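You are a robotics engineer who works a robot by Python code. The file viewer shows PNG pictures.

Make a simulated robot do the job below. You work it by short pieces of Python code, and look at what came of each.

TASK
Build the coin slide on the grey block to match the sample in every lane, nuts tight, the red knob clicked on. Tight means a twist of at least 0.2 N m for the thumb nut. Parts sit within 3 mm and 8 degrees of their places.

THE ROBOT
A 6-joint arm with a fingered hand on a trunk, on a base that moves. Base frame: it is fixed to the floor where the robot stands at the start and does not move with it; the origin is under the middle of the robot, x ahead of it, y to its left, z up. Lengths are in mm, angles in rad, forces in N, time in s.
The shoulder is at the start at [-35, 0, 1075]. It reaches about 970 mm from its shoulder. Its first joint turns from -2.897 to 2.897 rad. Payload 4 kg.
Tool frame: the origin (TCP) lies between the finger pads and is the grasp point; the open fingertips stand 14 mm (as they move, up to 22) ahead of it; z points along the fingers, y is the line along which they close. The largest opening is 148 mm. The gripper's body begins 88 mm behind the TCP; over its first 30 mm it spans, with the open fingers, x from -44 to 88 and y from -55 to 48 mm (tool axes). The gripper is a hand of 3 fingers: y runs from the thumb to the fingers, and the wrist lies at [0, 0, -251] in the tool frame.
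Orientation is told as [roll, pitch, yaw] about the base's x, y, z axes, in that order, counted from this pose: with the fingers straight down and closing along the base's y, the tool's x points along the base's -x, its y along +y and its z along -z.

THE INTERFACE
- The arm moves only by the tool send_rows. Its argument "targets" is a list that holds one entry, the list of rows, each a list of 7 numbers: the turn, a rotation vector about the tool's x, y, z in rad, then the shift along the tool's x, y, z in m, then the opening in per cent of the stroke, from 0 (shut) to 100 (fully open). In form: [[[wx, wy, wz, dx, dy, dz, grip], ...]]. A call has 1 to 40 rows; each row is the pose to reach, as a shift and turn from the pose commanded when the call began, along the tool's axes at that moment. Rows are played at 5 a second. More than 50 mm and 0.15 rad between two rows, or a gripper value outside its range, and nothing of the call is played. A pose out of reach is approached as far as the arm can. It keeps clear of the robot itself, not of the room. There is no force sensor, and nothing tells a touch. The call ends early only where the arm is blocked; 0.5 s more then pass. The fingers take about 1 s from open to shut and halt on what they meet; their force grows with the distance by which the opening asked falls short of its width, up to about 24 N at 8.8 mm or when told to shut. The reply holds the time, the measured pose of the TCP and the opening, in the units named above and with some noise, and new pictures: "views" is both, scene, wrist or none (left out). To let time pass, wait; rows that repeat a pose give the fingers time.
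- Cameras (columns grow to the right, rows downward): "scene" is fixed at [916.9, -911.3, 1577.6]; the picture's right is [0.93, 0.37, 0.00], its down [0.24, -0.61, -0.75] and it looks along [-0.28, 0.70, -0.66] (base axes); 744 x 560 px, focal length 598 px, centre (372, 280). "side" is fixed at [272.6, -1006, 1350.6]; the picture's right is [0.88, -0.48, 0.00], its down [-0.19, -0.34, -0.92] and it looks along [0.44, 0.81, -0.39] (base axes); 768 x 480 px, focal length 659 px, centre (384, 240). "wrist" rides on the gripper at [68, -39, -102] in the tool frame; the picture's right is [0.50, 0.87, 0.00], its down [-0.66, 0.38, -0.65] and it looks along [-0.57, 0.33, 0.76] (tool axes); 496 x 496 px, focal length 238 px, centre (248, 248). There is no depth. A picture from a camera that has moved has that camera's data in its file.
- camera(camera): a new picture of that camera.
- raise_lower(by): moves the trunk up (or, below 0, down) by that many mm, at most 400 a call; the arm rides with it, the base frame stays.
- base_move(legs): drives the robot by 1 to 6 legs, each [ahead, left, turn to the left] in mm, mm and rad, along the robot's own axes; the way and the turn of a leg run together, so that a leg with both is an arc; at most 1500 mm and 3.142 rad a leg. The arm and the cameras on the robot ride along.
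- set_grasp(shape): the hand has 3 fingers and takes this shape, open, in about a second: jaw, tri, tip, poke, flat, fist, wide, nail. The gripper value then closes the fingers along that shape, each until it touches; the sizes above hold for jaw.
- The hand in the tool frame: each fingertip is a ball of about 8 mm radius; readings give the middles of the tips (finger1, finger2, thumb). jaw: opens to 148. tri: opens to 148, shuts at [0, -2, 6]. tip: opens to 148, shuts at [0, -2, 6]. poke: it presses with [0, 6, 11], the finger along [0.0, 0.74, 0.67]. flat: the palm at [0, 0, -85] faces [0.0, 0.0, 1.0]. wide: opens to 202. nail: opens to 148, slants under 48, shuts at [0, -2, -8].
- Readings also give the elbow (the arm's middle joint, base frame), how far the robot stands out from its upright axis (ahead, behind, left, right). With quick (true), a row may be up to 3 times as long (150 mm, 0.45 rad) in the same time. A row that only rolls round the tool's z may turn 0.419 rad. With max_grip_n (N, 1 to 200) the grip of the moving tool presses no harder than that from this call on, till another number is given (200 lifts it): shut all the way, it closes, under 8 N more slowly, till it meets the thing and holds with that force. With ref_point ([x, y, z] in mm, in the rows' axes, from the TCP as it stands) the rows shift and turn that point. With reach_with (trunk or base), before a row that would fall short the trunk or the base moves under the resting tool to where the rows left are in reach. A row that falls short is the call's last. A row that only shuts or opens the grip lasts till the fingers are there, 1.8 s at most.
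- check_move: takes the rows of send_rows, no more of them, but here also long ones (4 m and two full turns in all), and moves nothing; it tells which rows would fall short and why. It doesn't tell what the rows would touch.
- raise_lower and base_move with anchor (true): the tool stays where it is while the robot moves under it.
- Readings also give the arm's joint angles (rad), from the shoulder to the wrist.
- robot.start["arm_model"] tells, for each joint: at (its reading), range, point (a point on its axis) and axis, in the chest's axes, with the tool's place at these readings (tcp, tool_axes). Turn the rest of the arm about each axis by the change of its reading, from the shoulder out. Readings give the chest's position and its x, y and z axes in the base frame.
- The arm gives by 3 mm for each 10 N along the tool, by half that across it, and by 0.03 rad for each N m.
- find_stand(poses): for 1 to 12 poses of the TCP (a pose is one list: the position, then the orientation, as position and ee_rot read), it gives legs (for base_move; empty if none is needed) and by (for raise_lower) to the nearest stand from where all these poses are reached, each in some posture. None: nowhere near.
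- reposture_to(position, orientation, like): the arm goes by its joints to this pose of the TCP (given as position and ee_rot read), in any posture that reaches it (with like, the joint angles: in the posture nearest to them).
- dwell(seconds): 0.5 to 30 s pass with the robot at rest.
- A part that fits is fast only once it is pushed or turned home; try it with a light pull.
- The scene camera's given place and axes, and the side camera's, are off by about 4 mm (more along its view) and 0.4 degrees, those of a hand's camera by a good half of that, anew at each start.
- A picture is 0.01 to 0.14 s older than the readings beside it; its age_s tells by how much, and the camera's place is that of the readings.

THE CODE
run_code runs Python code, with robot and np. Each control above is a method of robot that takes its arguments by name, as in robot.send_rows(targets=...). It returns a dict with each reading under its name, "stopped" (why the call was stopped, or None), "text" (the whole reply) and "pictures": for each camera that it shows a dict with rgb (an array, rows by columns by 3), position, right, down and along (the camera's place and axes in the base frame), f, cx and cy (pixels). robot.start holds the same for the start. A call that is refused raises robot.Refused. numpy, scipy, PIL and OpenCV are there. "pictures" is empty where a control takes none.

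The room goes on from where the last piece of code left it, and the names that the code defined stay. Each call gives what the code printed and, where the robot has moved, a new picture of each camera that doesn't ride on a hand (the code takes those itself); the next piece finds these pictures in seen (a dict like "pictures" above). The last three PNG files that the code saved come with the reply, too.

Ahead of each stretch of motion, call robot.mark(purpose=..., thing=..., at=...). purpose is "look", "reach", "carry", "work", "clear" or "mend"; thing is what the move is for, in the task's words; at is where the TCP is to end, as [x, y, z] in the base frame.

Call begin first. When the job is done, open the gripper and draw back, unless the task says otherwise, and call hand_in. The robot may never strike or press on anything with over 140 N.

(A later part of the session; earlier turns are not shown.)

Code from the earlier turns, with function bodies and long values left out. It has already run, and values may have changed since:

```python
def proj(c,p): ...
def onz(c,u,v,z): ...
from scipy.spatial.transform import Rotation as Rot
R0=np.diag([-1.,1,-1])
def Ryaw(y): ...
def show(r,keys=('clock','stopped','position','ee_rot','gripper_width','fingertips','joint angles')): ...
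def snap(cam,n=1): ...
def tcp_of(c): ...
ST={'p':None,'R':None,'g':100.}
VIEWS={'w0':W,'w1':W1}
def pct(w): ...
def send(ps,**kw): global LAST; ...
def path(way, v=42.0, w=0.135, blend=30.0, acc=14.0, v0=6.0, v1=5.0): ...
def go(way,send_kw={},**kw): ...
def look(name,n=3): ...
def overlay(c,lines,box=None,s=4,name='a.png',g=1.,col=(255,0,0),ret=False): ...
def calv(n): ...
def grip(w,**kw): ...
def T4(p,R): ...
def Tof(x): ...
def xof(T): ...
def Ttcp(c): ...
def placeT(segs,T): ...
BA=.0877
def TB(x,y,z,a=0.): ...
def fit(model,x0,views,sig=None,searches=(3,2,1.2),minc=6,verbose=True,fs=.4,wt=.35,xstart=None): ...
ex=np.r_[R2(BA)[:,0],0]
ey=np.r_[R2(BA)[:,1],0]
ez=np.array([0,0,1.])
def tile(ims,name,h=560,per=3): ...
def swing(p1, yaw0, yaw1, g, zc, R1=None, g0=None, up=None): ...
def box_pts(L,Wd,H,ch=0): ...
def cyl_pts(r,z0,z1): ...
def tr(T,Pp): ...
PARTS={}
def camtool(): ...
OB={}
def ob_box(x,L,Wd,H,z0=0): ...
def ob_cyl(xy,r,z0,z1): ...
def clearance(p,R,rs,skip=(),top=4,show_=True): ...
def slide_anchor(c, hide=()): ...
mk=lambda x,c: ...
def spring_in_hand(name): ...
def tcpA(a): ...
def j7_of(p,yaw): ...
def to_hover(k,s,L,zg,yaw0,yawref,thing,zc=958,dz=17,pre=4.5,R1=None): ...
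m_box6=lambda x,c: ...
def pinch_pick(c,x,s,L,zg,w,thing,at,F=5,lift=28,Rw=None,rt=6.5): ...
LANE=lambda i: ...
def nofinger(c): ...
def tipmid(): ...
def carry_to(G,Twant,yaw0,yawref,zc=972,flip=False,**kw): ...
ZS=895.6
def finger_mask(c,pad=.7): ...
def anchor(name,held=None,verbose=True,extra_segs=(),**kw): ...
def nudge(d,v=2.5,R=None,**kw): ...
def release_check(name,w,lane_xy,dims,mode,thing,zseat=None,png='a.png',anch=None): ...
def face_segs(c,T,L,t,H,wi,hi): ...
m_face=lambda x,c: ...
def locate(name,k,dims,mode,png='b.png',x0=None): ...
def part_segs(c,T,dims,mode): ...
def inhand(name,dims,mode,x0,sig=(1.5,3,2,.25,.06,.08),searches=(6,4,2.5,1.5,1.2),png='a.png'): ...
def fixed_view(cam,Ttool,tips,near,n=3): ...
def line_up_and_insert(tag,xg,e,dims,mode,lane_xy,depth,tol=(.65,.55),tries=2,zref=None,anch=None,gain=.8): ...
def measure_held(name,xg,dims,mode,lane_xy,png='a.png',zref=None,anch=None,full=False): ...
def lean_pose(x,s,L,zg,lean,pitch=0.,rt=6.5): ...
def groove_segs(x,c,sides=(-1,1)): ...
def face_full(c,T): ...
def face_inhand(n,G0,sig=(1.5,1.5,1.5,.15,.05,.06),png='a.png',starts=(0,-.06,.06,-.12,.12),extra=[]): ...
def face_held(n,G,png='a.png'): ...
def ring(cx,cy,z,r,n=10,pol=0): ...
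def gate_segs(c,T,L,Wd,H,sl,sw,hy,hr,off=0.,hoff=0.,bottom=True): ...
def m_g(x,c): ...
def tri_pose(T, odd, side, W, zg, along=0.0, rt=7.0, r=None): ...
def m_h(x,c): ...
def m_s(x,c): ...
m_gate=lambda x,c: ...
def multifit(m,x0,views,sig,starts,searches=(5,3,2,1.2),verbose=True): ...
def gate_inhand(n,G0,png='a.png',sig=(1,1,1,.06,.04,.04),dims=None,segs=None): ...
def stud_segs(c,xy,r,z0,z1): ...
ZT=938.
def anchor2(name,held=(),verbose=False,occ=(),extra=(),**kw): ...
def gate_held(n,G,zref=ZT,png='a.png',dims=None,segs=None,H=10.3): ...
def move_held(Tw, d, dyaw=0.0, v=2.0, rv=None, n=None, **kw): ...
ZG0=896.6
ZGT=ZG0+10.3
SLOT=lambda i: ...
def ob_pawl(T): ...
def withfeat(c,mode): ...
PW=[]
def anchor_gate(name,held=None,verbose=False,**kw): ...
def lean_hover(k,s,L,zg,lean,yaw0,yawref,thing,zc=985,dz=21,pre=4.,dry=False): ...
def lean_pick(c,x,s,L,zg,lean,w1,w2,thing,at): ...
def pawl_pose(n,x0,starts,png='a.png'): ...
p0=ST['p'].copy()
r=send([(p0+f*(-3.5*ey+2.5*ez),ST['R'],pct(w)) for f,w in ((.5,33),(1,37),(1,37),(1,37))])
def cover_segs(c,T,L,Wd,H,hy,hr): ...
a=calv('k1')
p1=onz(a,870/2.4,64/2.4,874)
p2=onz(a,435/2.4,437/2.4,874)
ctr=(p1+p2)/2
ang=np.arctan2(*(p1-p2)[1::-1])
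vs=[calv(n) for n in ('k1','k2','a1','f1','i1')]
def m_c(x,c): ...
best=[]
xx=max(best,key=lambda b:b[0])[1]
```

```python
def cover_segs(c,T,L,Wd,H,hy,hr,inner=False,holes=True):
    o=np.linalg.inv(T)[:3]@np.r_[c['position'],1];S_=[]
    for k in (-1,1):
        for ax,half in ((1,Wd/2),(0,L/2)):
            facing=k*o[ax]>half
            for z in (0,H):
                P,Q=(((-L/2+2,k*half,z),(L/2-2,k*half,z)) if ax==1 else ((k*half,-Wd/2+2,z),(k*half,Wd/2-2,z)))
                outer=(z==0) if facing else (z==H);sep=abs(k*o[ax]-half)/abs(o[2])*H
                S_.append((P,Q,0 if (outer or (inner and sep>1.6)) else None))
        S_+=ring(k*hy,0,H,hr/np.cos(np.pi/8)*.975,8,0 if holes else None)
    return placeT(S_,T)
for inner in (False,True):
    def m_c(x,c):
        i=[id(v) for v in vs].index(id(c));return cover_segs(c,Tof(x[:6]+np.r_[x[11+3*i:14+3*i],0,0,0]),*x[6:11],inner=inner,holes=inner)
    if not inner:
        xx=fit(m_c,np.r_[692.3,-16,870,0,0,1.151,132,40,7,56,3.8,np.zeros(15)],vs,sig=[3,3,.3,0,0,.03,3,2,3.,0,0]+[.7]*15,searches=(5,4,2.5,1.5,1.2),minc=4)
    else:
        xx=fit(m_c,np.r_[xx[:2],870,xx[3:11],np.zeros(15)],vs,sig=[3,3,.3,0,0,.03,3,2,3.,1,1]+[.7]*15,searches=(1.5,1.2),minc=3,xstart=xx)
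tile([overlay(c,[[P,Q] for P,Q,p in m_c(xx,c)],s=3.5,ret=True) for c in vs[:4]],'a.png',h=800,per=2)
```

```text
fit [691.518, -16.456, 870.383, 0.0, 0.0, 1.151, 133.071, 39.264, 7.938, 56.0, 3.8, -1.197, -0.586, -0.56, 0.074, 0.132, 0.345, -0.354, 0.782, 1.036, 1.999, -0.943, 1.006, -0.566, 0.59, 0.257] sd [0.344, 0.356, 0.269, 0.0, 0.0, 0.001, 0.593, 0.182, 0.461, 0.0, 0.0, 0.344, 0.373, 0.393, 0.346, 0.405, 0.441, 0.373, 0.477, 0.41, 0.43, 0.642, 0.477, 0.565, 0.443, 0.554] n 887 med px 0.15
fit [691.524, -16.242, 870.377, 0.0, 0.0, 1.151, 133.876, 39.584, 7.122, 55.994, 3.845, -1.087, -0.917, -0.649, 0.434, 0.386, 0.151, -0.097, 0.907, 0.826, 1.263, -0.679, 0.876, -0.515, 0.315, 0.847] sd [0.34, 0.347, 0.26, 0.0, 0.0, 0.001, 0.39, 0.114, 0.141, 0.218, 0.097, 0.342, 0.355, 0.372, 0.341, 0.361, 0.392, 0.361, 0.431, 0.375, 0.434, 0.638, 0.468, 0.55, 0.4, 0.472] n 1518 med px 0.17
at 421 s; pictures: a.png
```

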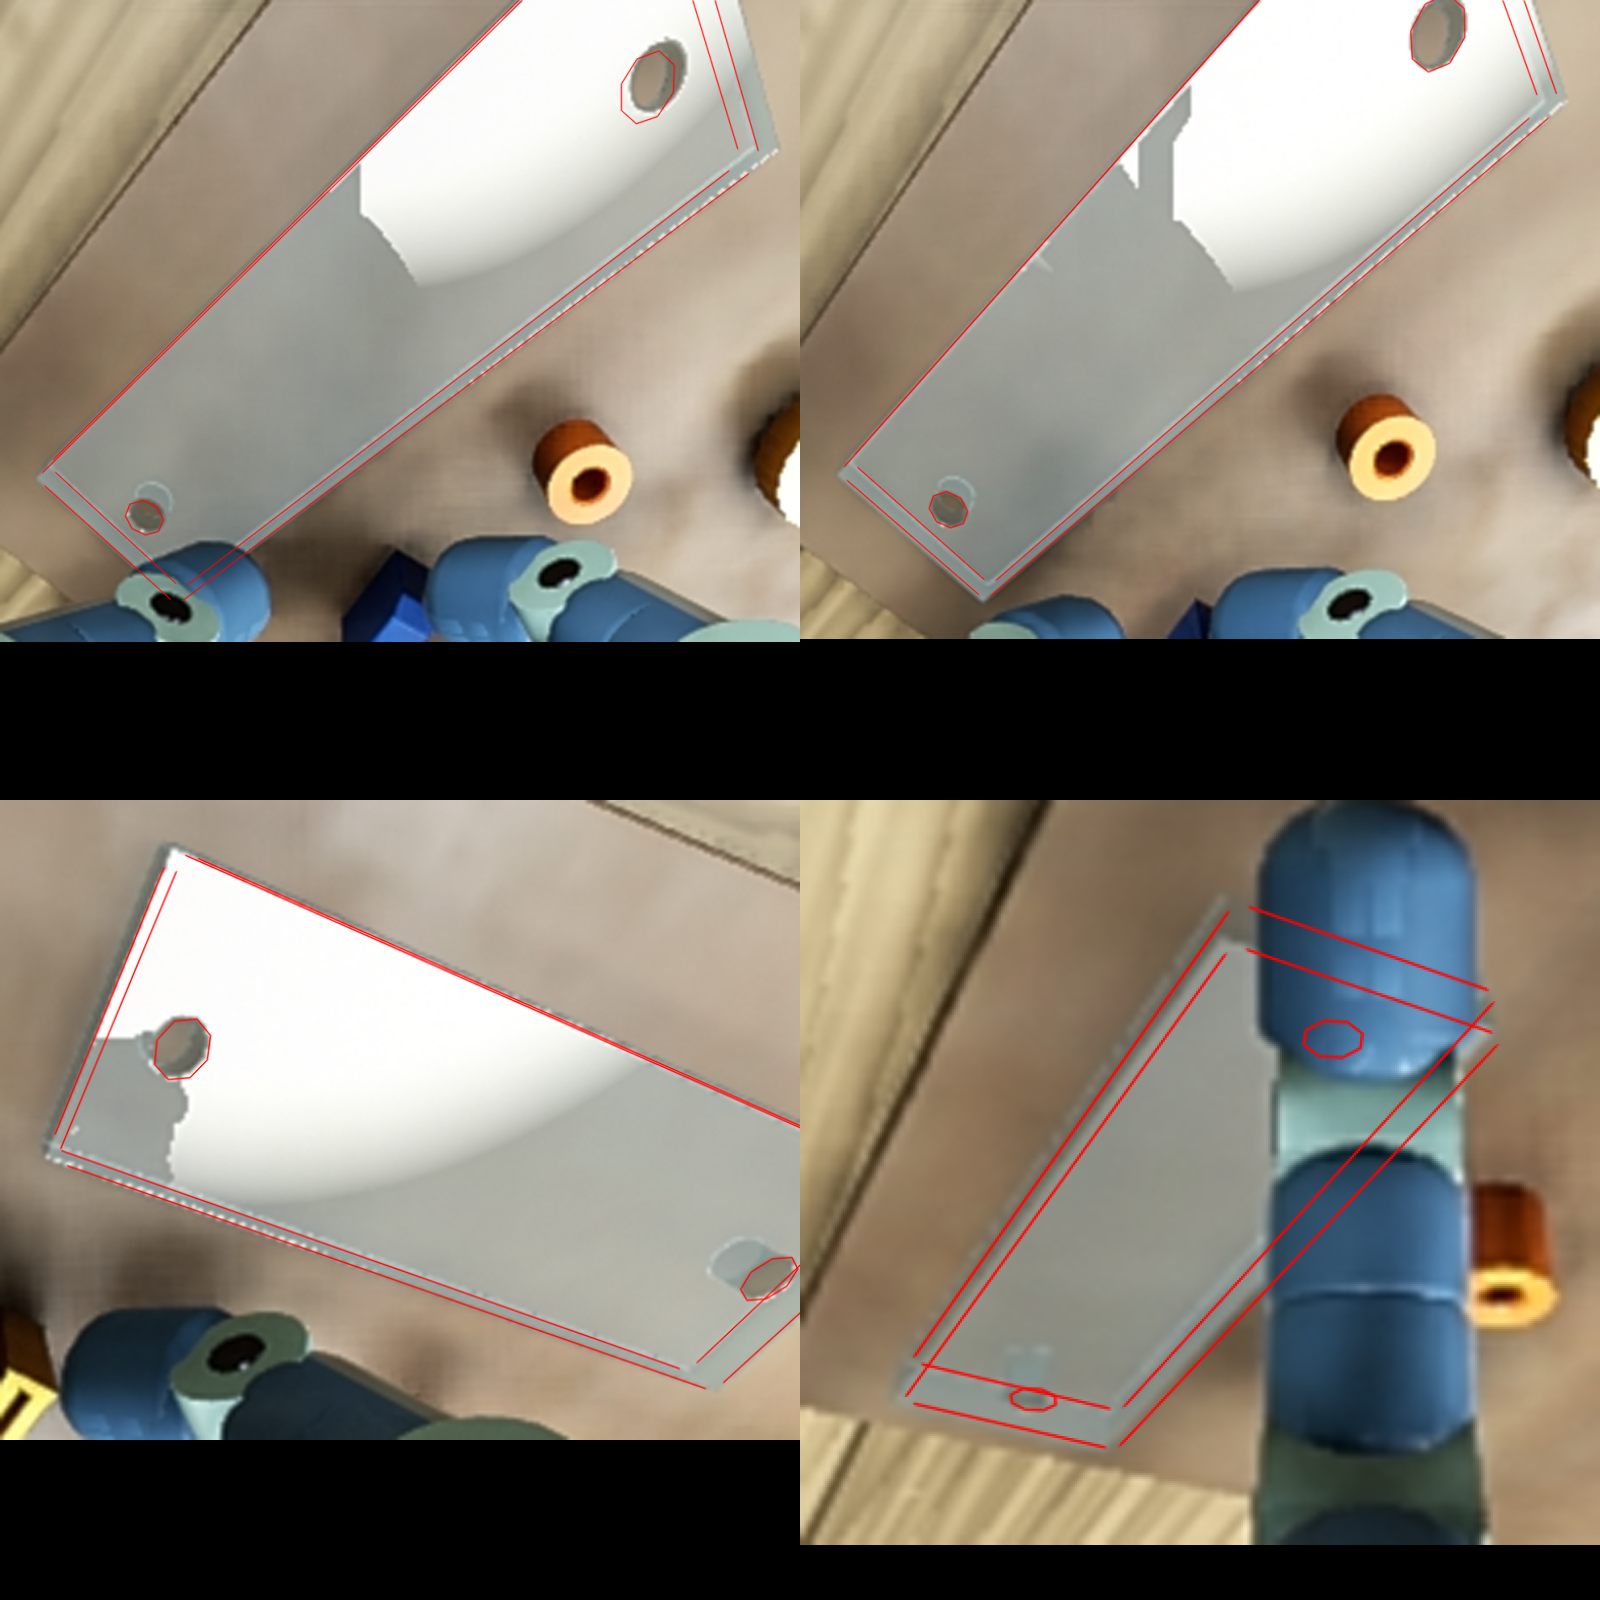

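```python
inner=True;res=[]
for dl in (0,1.):
  for H0 in (6,7):
    xs=np.r_[691.5+.41*dl,-16.2+.91*dl,870.2,0,0,1.151,136,40,H0,56,3.8,np.zeros(15)]
    x_=fit(m_c,xs,vs,sig=[3,3,.3,0,0,.03,1.5,1,1.,.3,.5]+[.8]*15,searches=(2.5,1.5,1.2),minc=3,verbose=False);print(np.round(x_[:11],2).tolist(),fit.info['n'],fit.info['inl']);res.append((fit.info['inl'],x_))
xx=max(res,key=lambda b:b[0])[1]
ims=[overlay(c,[[P,Q] for P,Q,p in m_c(xx,c)],s=3.5,ret=True) for c in (vs[0],vs[2])]
def cyl_segs(c,T,r,z0,z1,rh=0,n=14,bottom=True,top=True):
    # outline of an upright round part, with its top rim and the rim of its bore
    o=np.linalg.inv(T)[:3]@np.r_[c['position'],1];d=np.hypot(o[0],o[1]);a0=np.arctan2(o[1],o[0]);b=np.arccos(min(r/max(d,1e-6),1.));S_=[]
    P=lambda a,z,q=r:(q*np.cos(a),q*np.sin(a),z);k=1/np.sqrt(np.cos(np.pi/n))
    for s in (-1,1): S_.append((P(a0+s*b,z0+.6),P(a0+s*b,z1-.6),0))
    A_=np.linspace(0,2*np.pi,n+1)
    for i in range(n): S_.append((P(A_[i],z1,r*k),P(A_[i+1],z1,r*k),0 if top else None))
    B_=np.linspace(a0-b,a0+b,n//2+1)
    for i in range(n//2): S_.append((P(B_[i],z0,r*k),P(B_[i+1],z0,r*k),0 if bottom else None))
    if rh: S_+=ring(0,0,z1,rh*1.04,8)
    return placeT(S_,T)
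def fit_round(k,names,x0,mode='black',z0=0):
    cs=[withfeat(calv(n),mode) for n in names]
    def m(x,c):
        i=[id(v) for v in cs].index(id(c));return cyl_segs(c,Tof(np.r_[x[:2]+x[7+2*i:9+2*i],870.2,0,0,0]),x[2],x[5],x[3],x[4])
    x=multifit(m,np.r_[x0,z0,0,np.zeros(2*len(cs))],cs,[3,3,1,1.5,1 if x0[4] else 0,2 if z0 else 0,0]+[.8]*2*len(cs),[np.r_[dx,dy,np.zeros(5+2*len(cs))] for dx,dy in ((0,0),(1.5,0),(-1.5,0),(0,1.5),(0,-1.5))],searches=(3,2,1.2),verbose=False)
    print(k,x[:6].round(2).tolist(),fit.info['n'],fit.info['inl']);c=cs[0];u,v=proj(c,np.r_[x[:2],878])
    ims.append(overlay(c,[[P,Q] for P,Q,p in m(x,c)],box=(u-45,v-45,u+45,v+45),s=7,ret=True));return x
xsA=fit_round('spA',['k1','k2'],[744.2,-17,7.5,15.5,3.4])
xsB=fit_round('spB',['i1','i2'],[879.5,138.9,7.5,15.5,3.4])
xnA=fit_round('nutA',['k1','k2'],[787,10,14,16,3],z0=6)
xnB=fit_round('nutB',['e1','e2','f1'],[758.5,92,14,16,3],z0=6)
tile(ims,'a.png',h=600,per=3)
```

```text
[691.22, -16.11, 870.43, 0.0, 0.0, 1.15, 135.88, 39.62, 7.12, 56.07, 3.84] 1636 1430
[691.24, -16.08, 870.42, 0.0, 0.0, 1.15, 135.8, 39.62, 7.16, 56.07, 3.86] 1638 1441
[691.39, -15.71, 870.48, 0.0, 0.0, 1.15, 135.29, 39.62, 7.05, 55.96, 3.89] 1637 1404
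[691.39, -15.7, 870.47, 0.0, 0.0, 1.15, 135.29, 39.62, 7.07, 55.95, 3.89] 1635 1403
spA [744.57, -16.2, 8.18, 13.92, 3.4, 0.0] 160 145
spB [878.94, 139.04, 8.14, 14.24, 3.31, 0.0] 255 203
nutA [786.26, 10.76, 13.5, 15.45, 2.85, 6.06] 256 203
nutB [757.35, 93.75, 13.42, 15.57, 2.9, 5.43] 282 260
at 421 s; pictures: a.png
```

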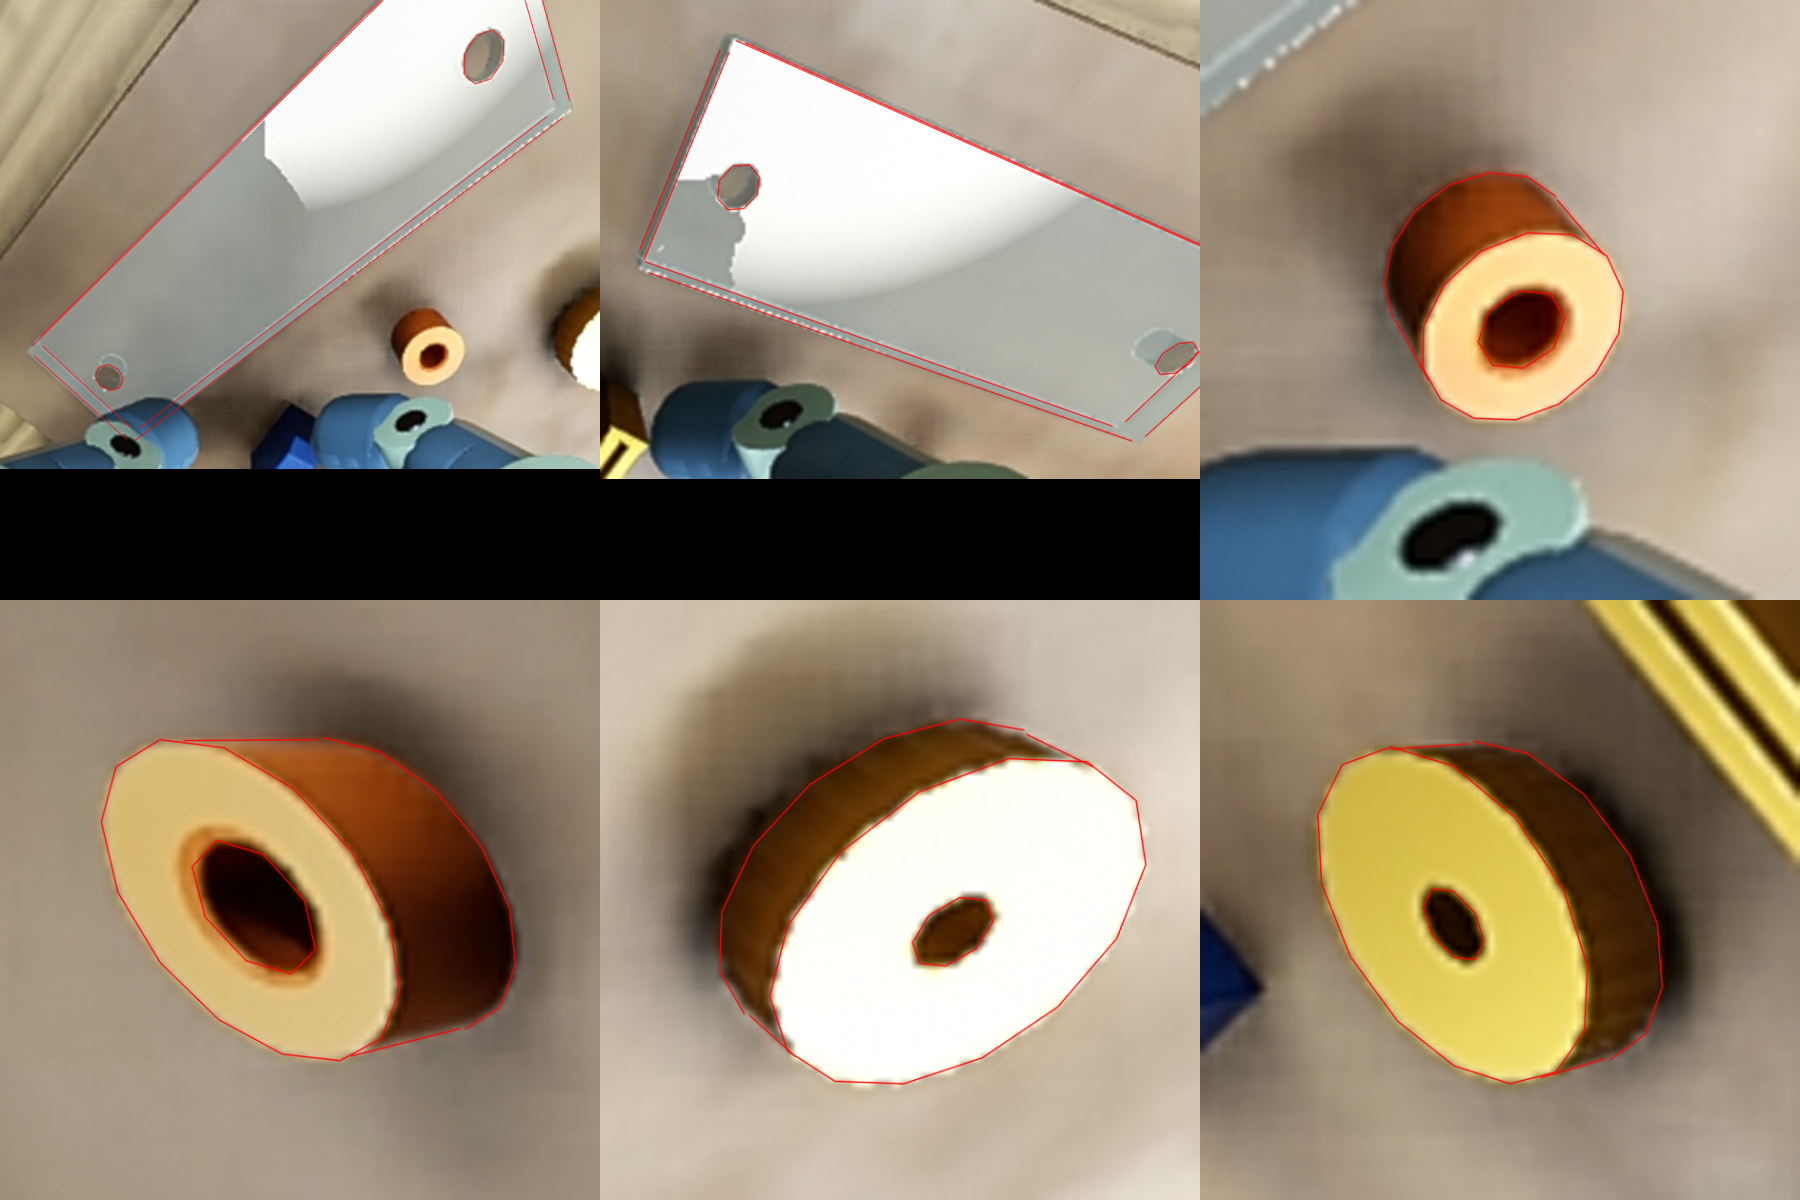

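```python
COVER=np.r_[691.25,-16.1,870.2,0,0,1.151];CD=(136.,39.8,7.1,56.,3.85);OB['cover']=ob_box(COVER,136,40,7.1)
SP=(8.15,0.,14.1,3.4)
for k,x_ in (('spA',xsA),('spB',xsB)): PARTS[k][:2]=x_[:2];OB[k]=ob_cyl(x_[:2],8.2,870,884.3)
for k,x_ in (('nutA',xnA),('nutB',xnB)): PARTS[k][:2]=x_[:2];OB[k]=ob_cyl(x_[:2],13.6,870,886)
for k in ('spA','spB'):
    for yw in (.09,-.5,-.96,-1.5,-2.0):
        print(k,yw,end=' ');clearance(np.r_[PARTS[k][:2],885],Ryaw(yw),20,skip=(k,'board'),top=2)
for s,yw in ((1,-.96),(-1,-2.0)):
    for dz in (0,3,6):
        p=TB(0,s*56,ZGT+dz+14)[:3,3];print(s,dz,end=' ');clearance(p,Ryaw(yw),14.2,top=2,skip=('stud%d'%s,));print('    open',end=' ');clearance(p,Ryaw(yw),18.5,top=2,skip=('stud%d'%s,))
```

```text
spA 0.09 [(-3.1, 'nutA', 'f2'), (-2.2, 'cover', 'f1')]
spA -0.5 [(1.2, 'cover', 'f1'), (5.3, 'nutA', 'f2')]
spA -0.96 [(7.3, 'cover', 'th'), (18.3, 'nutA', 'f2')]
spA -1.5 [(0.0, 'cover', 'th'), (5.1, 'nutA', 'f1')]
spA -2.0 [(-3.1, 'nutA', 'f1'), (-2.2, 'cover', 'th')]
spB 0.09 [(84.2, 'nutB', 'f1'), (105.6, 'nutA', 'cam')]
spB -0.5 [(81.5, 'nutB', 'th'), (91.5, 'nutA', 'th')]
spB -0.96 [(67.9, 'nutB', 'th'), (94.6, 'nutA', 'th')]
spB -1.5 [(68.5, 'nutB', 'th'), (113.1, 'nutA', 'th')]
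spB -2.0 [(84.0, 'nutB', 'th'), (106.7, 'nutA', 'f2')]
1 0 [(-1.6, 'P6', 'f2'), (-0.0, 'gate', 'f2')]
    open [(-0.9, 'P6', 'f2'), (-0.0, 'gate', 'f2')]
1 3 [(-1.4, 'P6', 'f2'), (3.0, 'gate', 'f2')]
    open [(-0.2, 'P6', 'f2'), (3.0, 'gate', 'f2')]
1 6 [(-0.3, 'P6', 'f2'), (6.0, 'gate', 'f2')]
    open [(0.2, 'P6', 'f2'), (6.0, 'gate', 'f2')]
-1 0 [(-1.7, 'P1', 'f1'), (-0.0, 'gate', 'f1')]
    open [(-1.0, 'P1', 'f1'), (-0.0, 'gate', 'f1')]
-1 3 [(-1.5, 'P1', 'f1'), (3.0, 'gate', 'f1')]
    open [(-0.3, 'P1', 'f1'), (3.0, 'gate', 'f1')]
-1 6 [(-0.4, 'P1', 'f1'), (6.0, 'gate', 'f1')]
    open [(0.1, 'P1', 'f1'), (6.0, 'gate', 'f1')]
at 421 s; pictures: none, as the robot has not moved
```

```python
def round_hover(k,zg,zh,w,yaw0,yw,thing,zc=985,skip=()):
    pg=np.r_[PARTS[k][:2],zg];way=swing(np.r_[pg[:2],zh],yaw0,yw,pct(w),zc);ps=path(way,v1=3)
    print(len(ps),sorted(clearance(p,R,g*1.48/2+8,skip=('slide','gate')+tuple(skip),show_=False)[0] for p,R,g in ps)[:3])
    robot.mark(purpose='reach',thing=thing,at=pg.round(1).tolist());r=go(way,v1=3);show(r)
def round_locate(n,k,dims,png='b.png',**kw):
    c=withfeat(calv(n),'black');m=lambda x,c:cyl_segs(c,Tof(np.r_[x[:3],0,0,0]),*dims,**kw)
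    x=multifit(m,np.r_[PARTS[k][:2],870.2],[c],[3,3,.6],[[0,0,0],[1.5,0,0],[-1.5,0,0],[0,1.5,0],[0,-1.5,0]],searches=(4,3,2,1.2))
    u,v=proj(c,x+[0,0,8]);overlay(c,[[P,Q] for P,Q,p in m(x,c) if p is not None],box=(u-50,v-45,u+50,v+50),s=6,name=png);return x
round_hover('spA',885,904,25,.1,-.96,'spacer')
c=look('m1');x=round_locate('m1','spA',SP)
```

```text
17 [(5.4, 'P4', 'f1'), (10.4, 'spA', 'f1'), (12.7, 'spA', 'th')]
{'clock': 424.3, 'stopped': None, 'position': [743.2, -15.0, 903.8], 'ee_rot': [0.0, 0.001, -0.962], 'gripper_width': 24.3, 'fingertips': [[17.0, 9.9, 5.9], [-18.0, 10.9, 5.5], [0.1, -21.3, 5.9]], 'joint angles': [-0.066, 0.367, 0.0, 1.841, -0.016, 0.77, -0.826]}
m1 tcp [741.68, -14.63, 903.92] [-0.0022, 0.0029, -0.9608] cmd [744.57, -16.2, 904.0] [0.0, 0.0, -0.96]
fit [743.601, -16.204, 870.029] sd [0.367, 0.231, 0.566] 67 53 0.21
b.png box 200 171 300 266 scale 6
at 424 s; pictures: scene, side, b.png
```

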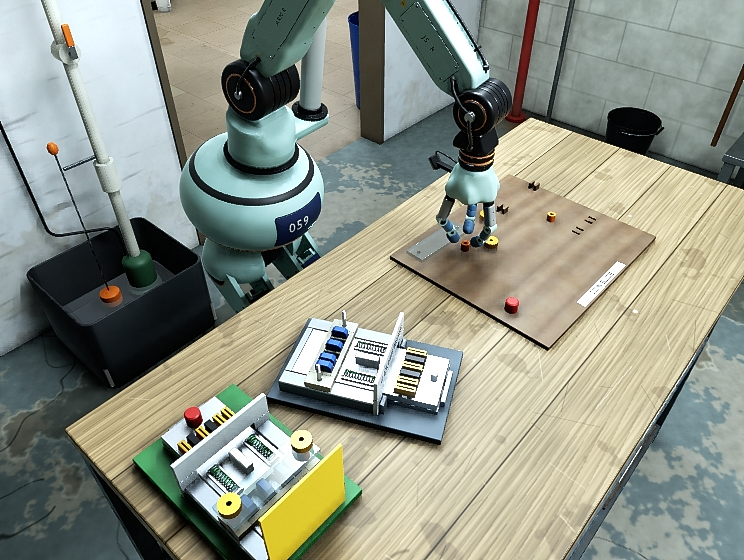

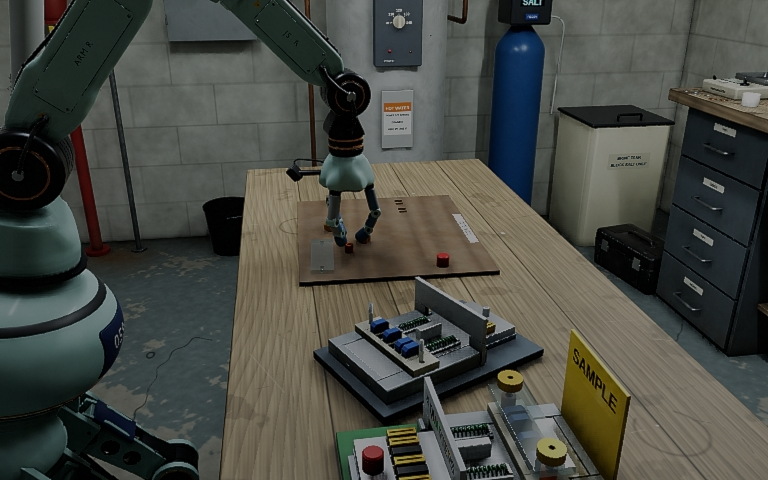

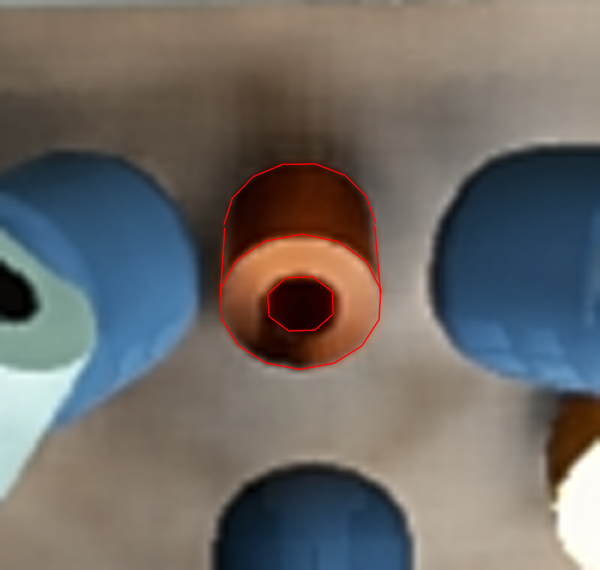

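```python
def round_pick(c,x,zg,w,F,thing,at,lift=28,gain=.8):
    p,R=tcp_of(c);pd=ST['p']+np.r_[gain*(x[:2]-p[:2]),zg+x[2]-870.2-p[2]];Rd=ST['R']
    r=go([(pd+[0,0,9],Rd,ST['g']),(pd,Rd,ST['g'])],v=7,blend=4,v1=2.5,send_kw=dict(views='none'));show(r,('position','fingertips'))
    r=grip(w,max_grip_n=F,views='none');show(r,('gripper_width','fingertips'))
    robot.mark(purpose='carry',thing=thing,at=np.round(at,1).tolist())
    p0=ST['p'].copy();r=send([(p0,Rd,ST['g'])]+[(p0+[0,0,z*lift/28],Rd,ST['g']) for z in (4,11,19,25,28)]);show(r)
def round_inhand(n,dims,x0,sig=(2,2,1.5,.08,.08),png='a.png',**kw):
    c=calv(n);c['tips']=c['tips'][[0,2]];c=withfeat(c,'black');Tt=Ttcp(VIEWS[n])@T4([0,0,0],R0);Pv=T4([0,0,dims[2]-5],np.eye(3))
    mk=lambda x:T4(np.r_[x[:2],x[2]],np.eye(3))@Pv@Tof(np.r_[0,0,0,x[3:5],0])@np.linalg.inv(Pv)
    m=lambda x,c:cyl_segs(c,Tt@mk(x),*dims,**kw)
    x=multifit(m,x0,[c],sig,[np.zeros(5),[1,0,0,0,0],[-1,0,0,0,0],[0,1,0,0,0],[0,-1,0,0,0]],searches=(4,3,2,1.2))
    if png: u,v=proj(c,(Tt@mk(x)@Pv)[:3,3]);overlay(c,[[P,Q] for P,Q,p in m(x,c) if p is not None],box=(u-50,v-45,u+50,v+50),s=7,name=png,g=.8)
    print('tips',tr(np.linalg.inv(T4([0,0,0],R0)@mk(x)),VIEWS[n]['tips']).round(1).tolist())
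    return T4([0,0,0],R0)@mk(x),x
round_pick(c,x,885,5,5,'spacer',TB(0,56,ZGT+21)[:3,3])
del OB['spA']
look('m2');G,xg=round_inhand('m2',SP,[0,0,-14,0,0])
```

```text
{'position': [745.3, -17.1, 885.2], 'fingertips': [[17.0, 9.9, 5.9], [-18.0, 10.9, 5.5], [0.1, -21.3, 5.9]]}
{'gripper_width': 12.6, 'fingertips': [[9.8, 5.6, 5.5], [-13.0, 6.9, 5.9], [-0.5, -13.9, 6.3]]}
{'clock': 428.6, 'stopped': None, 'position': [745.9, -17.3, 913.8], 'ee_rot': [0.0, 0.001, -0.962], 'gripper_width': 11.8, 'fingertips': [[9.8, 5.6, 5.5], [-13.2, 7.5, 7.4], [-0.5, -13.9, 6.3]], 'joint angles': [-0.063, 0.358, 0.0, 1.824, -0.016, 0.794, -0.827]}
m2 tcp [745.79, -16.78, 913.27] [-0.0016, 0.001, -0.9625] cmd [746.1, -17.46, 912.91] [0.0, 0.0, -0.96]
fit [1.786, -0.4, -12.625, 0.008, -0.017] sd [0.726, 0.481, 0.992, 0.045, 0.034] 46 42 0.17
a.png box 199 191 299 286 scale 7
tips [[-11.6, 6.0, 7.3], [11.3, 7.9, 5.0], [-1.3, -13.5, 6.5]]
at 429 s; pictures: scene, side, a.png
```

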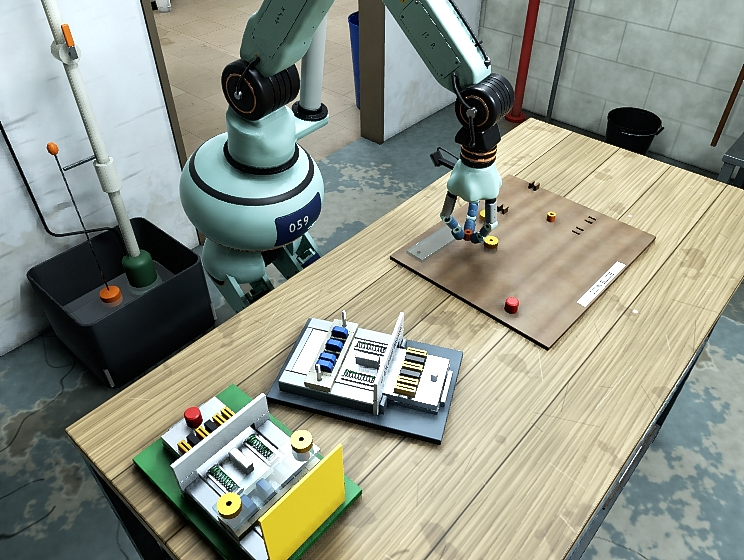

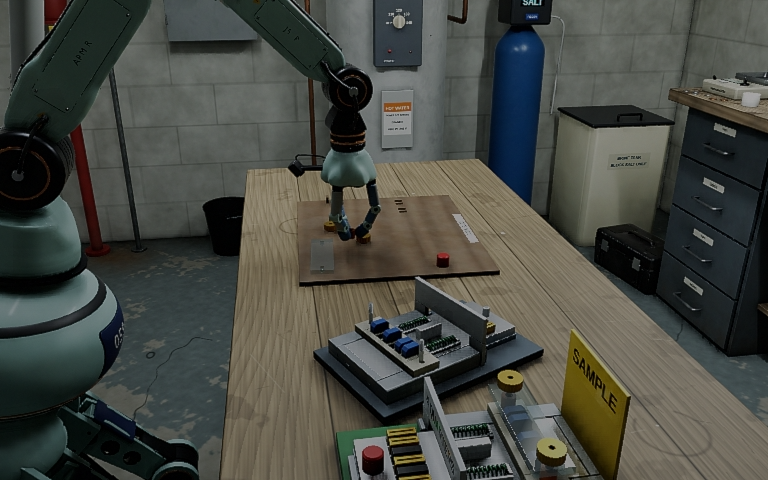

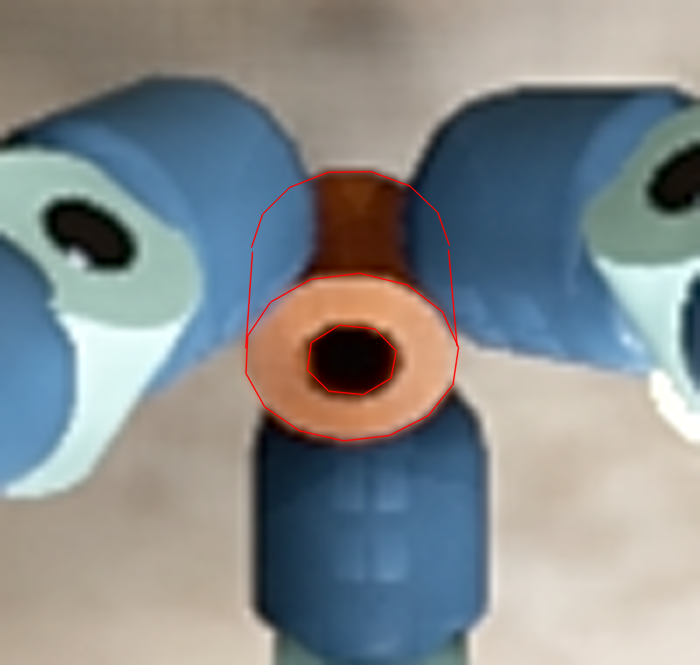

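```python
def stack_occ():
    return [tr(TB(0,0,ZG0,np.pi/2),box_pts(134,42,11))]+[tr(T,box_pts(25.5,11,26)) for T in PW]+list(EXTRA_OCC)
EXTRA_OCC=[]
def round_held(n,G,dims,s,png='a.png',zref=None,xy=None,**kw):
    zref=ZT if zref is None else zref;xy=(0,s*56) if xy is None else xy
    Tw0=Ttcp(VIEWS[n])@G;c=calv(n);Tg=TB(0,0,ZG0,np.pi/2)
    a=anchor2(n,held=[tr(Tw0,cyl_pts(dims[0]+1.5,-1,dims[2]+1))],occ=stack_occ(),verbose=True);Tw=tcpA(a)@G
    e=xof(np.linalg.inv(TB(*xy,zref))@Tw@T4([0,0,0],Rot.from_euler('z',BA-xof(Tw)[5]).as_matrix()));print('offset from the stud',e[:5].round(3).tolist())
    st=lambda k:[[P,Q] for P,Q,_ in stud_segs(k,TB(*xy,0)[:2,3],2.8,ZGT,ZT)+placeT(ring(*xy,ZT,2.4,8),TB(0,0,0))] if s else []
    u,v=proj(a,Tw[:3,3]);ims=[overlay(a,[[P,Q] for P,Q,p in a['segs']],box=(0,0,496,430),s=1.6,ret=True,g=.9),overlay(a,[[P,Q] for P,Q,p in cyl_segs(a,Tw,*dims,**kw) if p is not None]+st(a),box=(u-50,v-55,u+50,v+45),s=7,ret=True,g=.7)]
    for k in ('side','scene'):
        k=calv(snap(k,3));u,v=proj(k,Tw[:3,3]);ims.append(overlay(k,[[P,Q] for P,Q,p in cyl_segs(k,Tw,*dims[:3]) if p is not None]+st(k),box=(u-22,v-22,u+22,v+22),s=15,ret=True,g=.8))
    if png: tile(ims,png,h=660,per=2)
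    return e,Tw,a
def carry_round(G,P,yaw0,yaw1,zc=980,level=False,**kw):
    R=Ryaw(yaw1)
    if level:
        ax=(R@G[:3,:3])[:,2];w_=np.cross(ax,[0,0,1.]);R=Rot.from_rotvec(w_).as_matrix()@R
    pd=np.array(P)-R@G[:3,3];r=go(swing(pd,yaw0,yaw1,ST['g'],zc,R),v=36,acc=10,v1=2.5,**kw);show(r)
carry_round(G,TB(0,56,ZT+3)[:3,3],-.96,-.96)
look('m3');G,xg=round_inhand('m3',SP,xg,sig=(.7,.7,.7,.03,.03),png=None);e,Tw,a=round_held('m3',G,SP,1)
```

```text
{'clock': 432.3, 'stopped': None, 'position': [628.2, -316.1, 953.6], 'ee_rot': [0.0, 0.001, -0.962], 'gripper_width': 12.3, 'fingertips': [[10.0, 5.8, 5.6], [-13.4, 7.1, 6.0], [-0.5, -13.9, 6.3]], 'joint angles': [0.586, 0.45, 0.0, 1.566, 0.11, 0.99, -1.541]}
m3 tcp [628.13, -316.02, 952.98] [-0.0022, 0.002, -0.961] cmd [628.75, -316.89, 953.62] [0.0, 0.0, -0.96]
fit [1.95, -0.521, -12.472, 0.007, -0.021] sd [0.396, 0.299, 0.523, 0.026, 0.022] 47 37 0.22
tips [[-12.0, 6.3, 7.1], [11.4, 7.6, 6.2], [-1.5, -13.4, 6.3]]
fit [0.461, 0.69, 0.325, 0.001, 0.0, 0.0] sd [0.249, 0.231, 0.305, 0.001, 0.001, 0.001] n 350 med px 0.22
offset from the stud [-1.127, -0.065, 2.211, -0.015, -0.014]
at 432 s; pictures: scene, side, a.png
```

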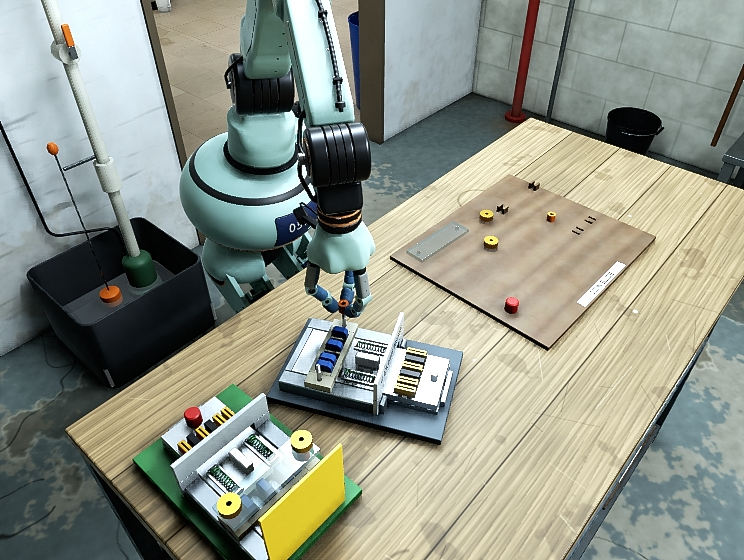

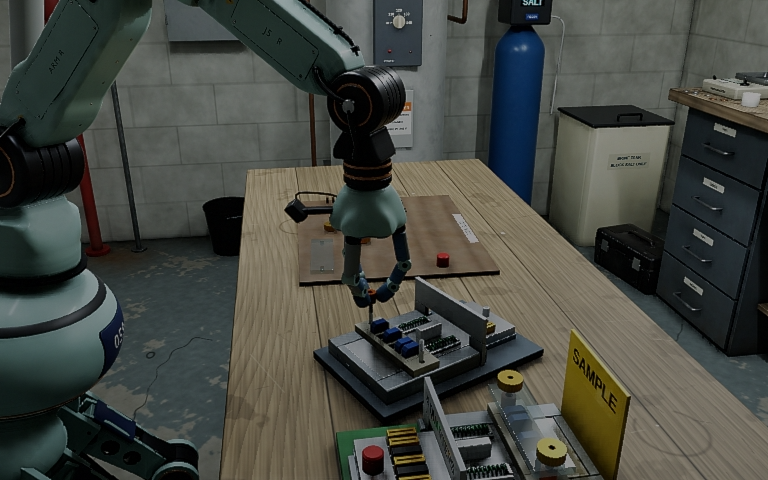

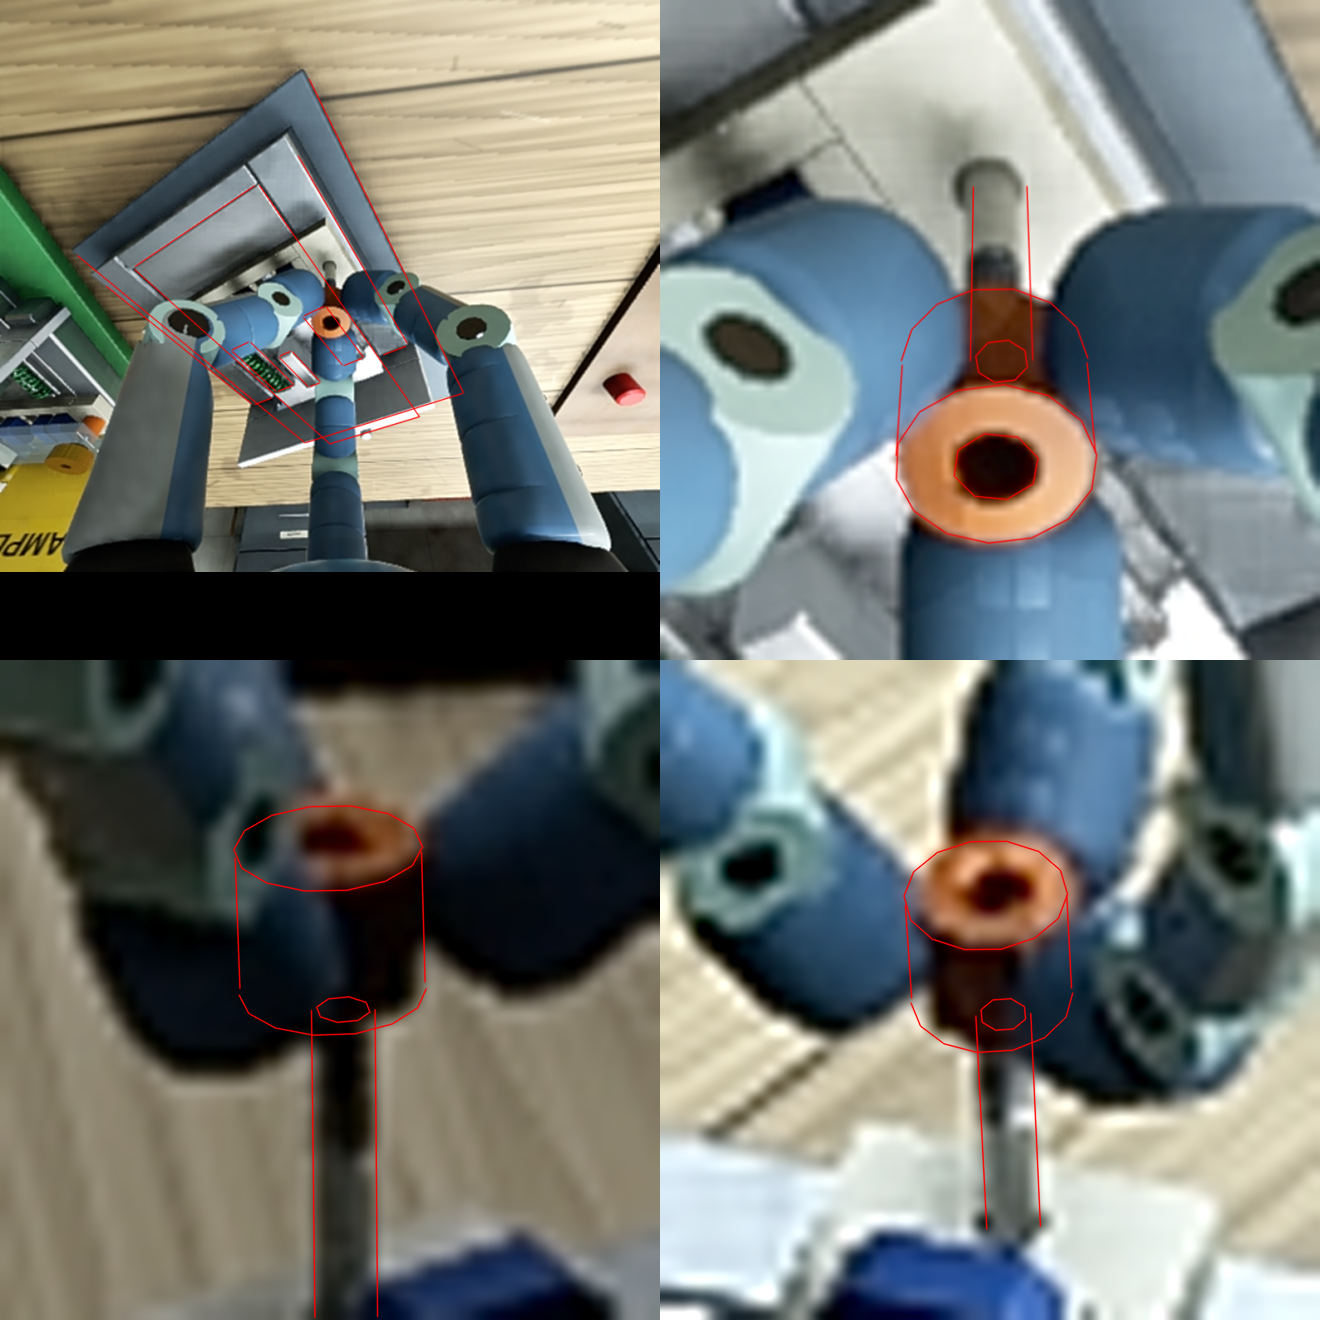

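```python
p0=ST['p'].copy();d=.7*ex-.5*ey
r=send([(p0+d+[0,0,-z],ST['R'],ST['g']) for z in (.5,2,3.7,5.5,7.5)]);show(r,('position','gripper_width','fingertips'))
look('m4');G,xg=round_inhand('m4',SP,xg,sig=(1.5,1.5,1.5,.06,.06),png=None);e,Tw,a=round_held('m4',G,SP,1)
```

```text
{'position': [629.6, -316.1, 945.2], 'gripper_width': 12.3, 'fingertips': [[10.0, 5.8, 5.6], [-13.4, 7.1, 6.0], [-0.5, -13.9, 6.3]]}
m4 tcp [629.71, -317.09, 945.12] [-0.0024, 0.0012, -0.9623] cmd [629.5, -317.33, 946.12] [0.0, 0.0, -0.96]
fit [1.845, -0.729, -12.195, -0.006, -0.029] sd [0.667, 0.459, 0.926, 0.041, 0.029] 47 40 0.16
tips [[-11.9, 6.5, 7.0], [11.5, 7.8, 5.9], [-1.4, -13.2, 5.9]]
fit [0.93, -0.368, 0.81, 0.0, -0.001, 0.0] sd [0.249, 0.231, 0.325, 0.001, 0.001, 0.001] n 325 med px 0.25
offset from the stud [-0.404, -0.255, -5.927, -0.029, -0.006]
at 434 s; pictures: scene, side, a.png
```

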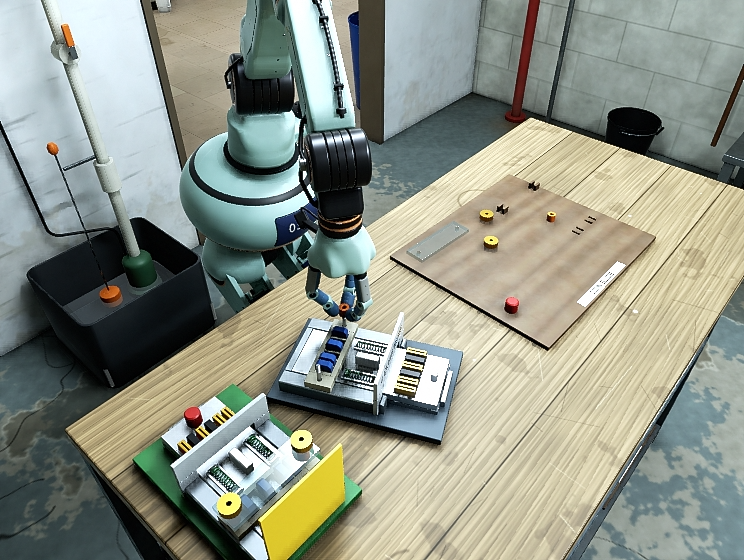

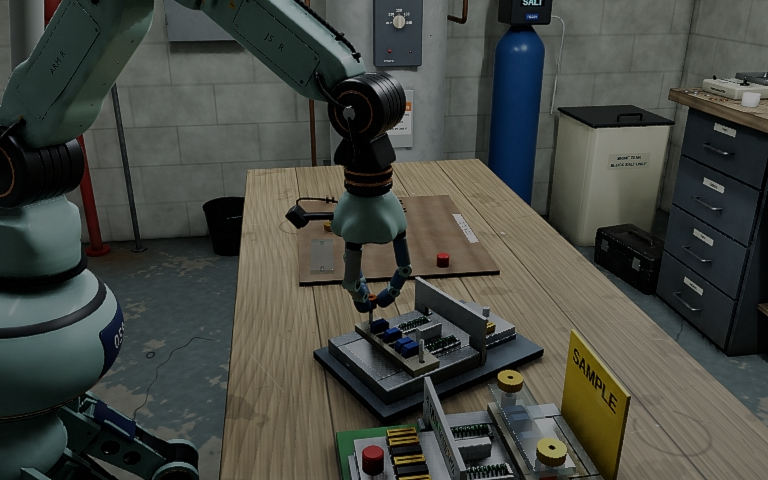

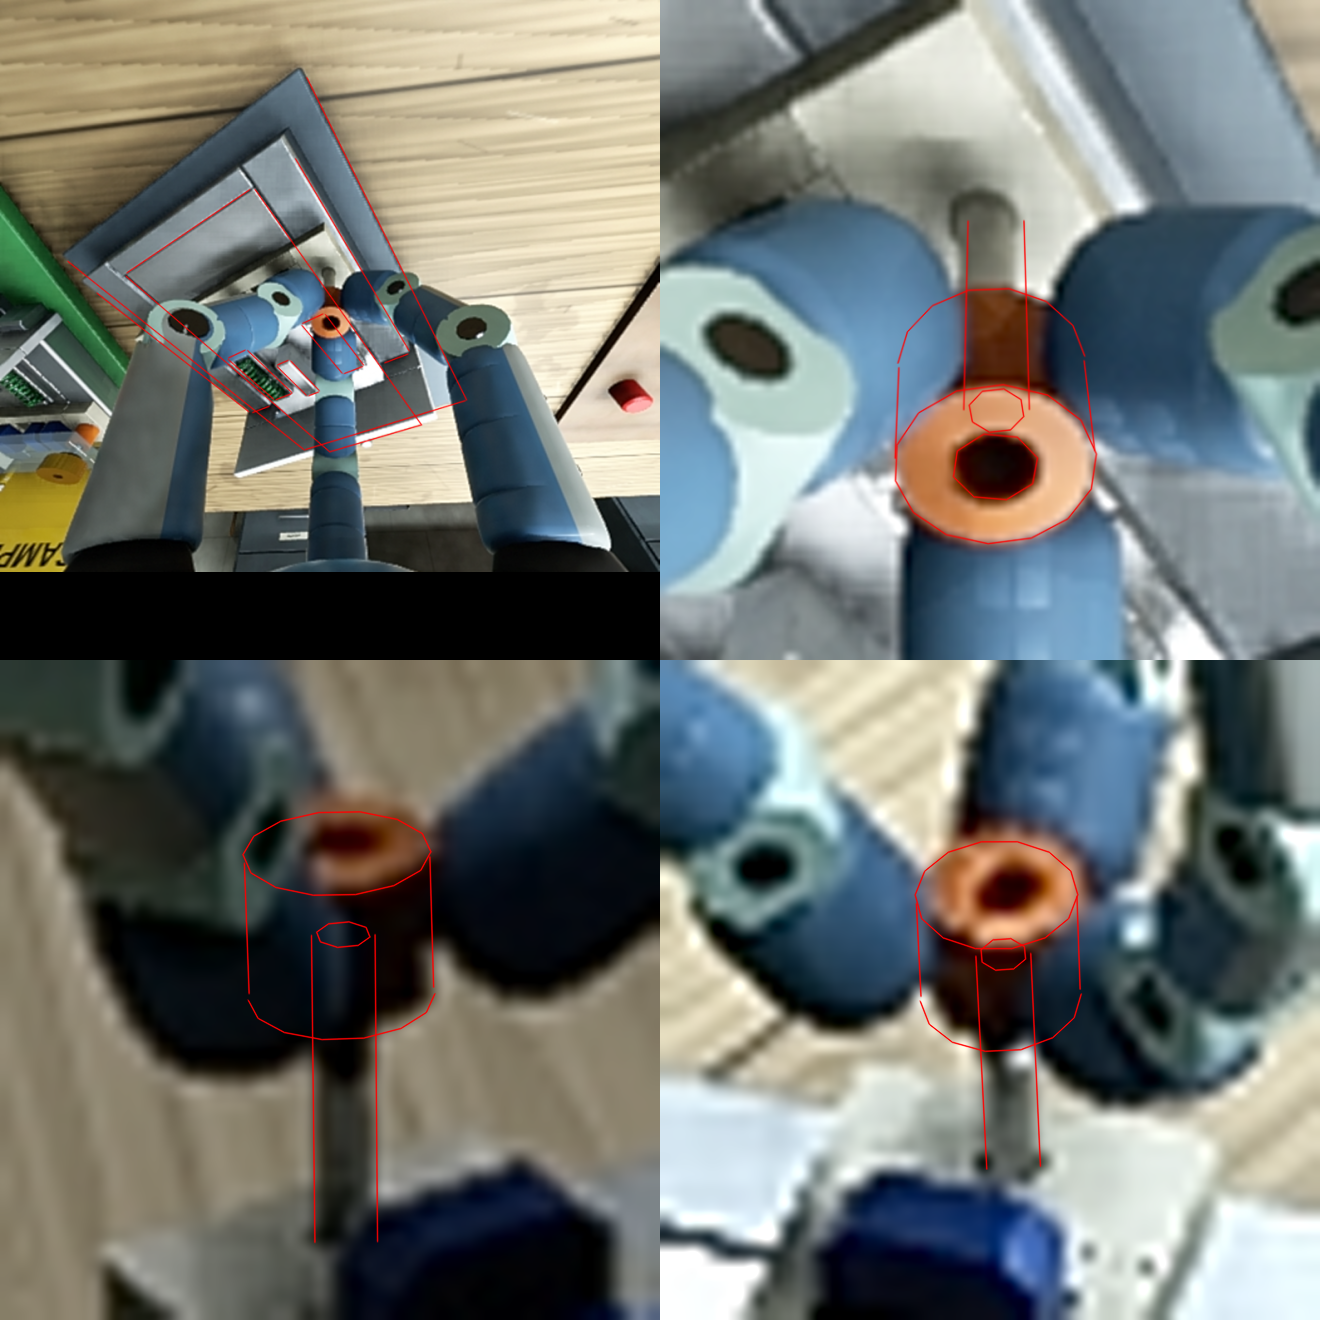

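```python
r=nudge([0,0,-17],v=4.5,views='none');show(r,('position','fingertips'))
robot.mark(purpose='clear',thing='spacer',at=(ST['p']+[0,0,50]).round(1).tolist())
r=grip(21);show(r,('position','gripper_width','fingertips'))
c=look('m5');G0=np.linalg.inv(Ttcp(c))@TB(0,56,ZGT);x0=xof(np.linalg.inv(T4([0,0,0],R0))@G0)
G,xg=round_inhand('m5',SP,np.r_[x0[:3],0,0],sig=(1,1,2,.02,.02),png=None);e,Tw,a=round_held('m5',G,SP,1,zref=ZGT)
```

```text
{'position': [628.8, -316.6, 929.5], 'fingertips': [[10.0, 5.8, 5.6], [-13.4, 7.1, 6.0], [-0.5, -13.9, 6.3]]}
{'position': [628.8, -316.5, 929.8], 'gripper_width': 20.1, 'fingertips': [[15.2, 9.0, 5.9], [-16.7, 8.8, 5.9], [-0.3, -18.0, 6.1]]}
m5 tcp [628.9, -315.37, 930.47] [-0.0013, 0.0011, -0.9627] cmd [629.5, -317.33, 929.12] [0.0, 0.0, -0.96]
fit [3.397, -1.047, -22.428, -0.003, 0.0] sd [0.593, 0.411, 0.99, 0.018, 0.016] 59 43 0.3
tips [[-18.6, 10.0, 16.6], [13.3, 9.8, 16.6], [-3.1, -17.0, 16.3]]
fit [0.557, 0.75, 1.719, 0.001, -0.001, -0.0] sd [0.225, 0.202, 0.281, 0.001, 0.001, 0.001] n 367 med px 0.27
offset from the stud [-0.417, -0.938, -0.598, -0.002, 0.005]
at 436 s; pictures: scene, side, a.png
```

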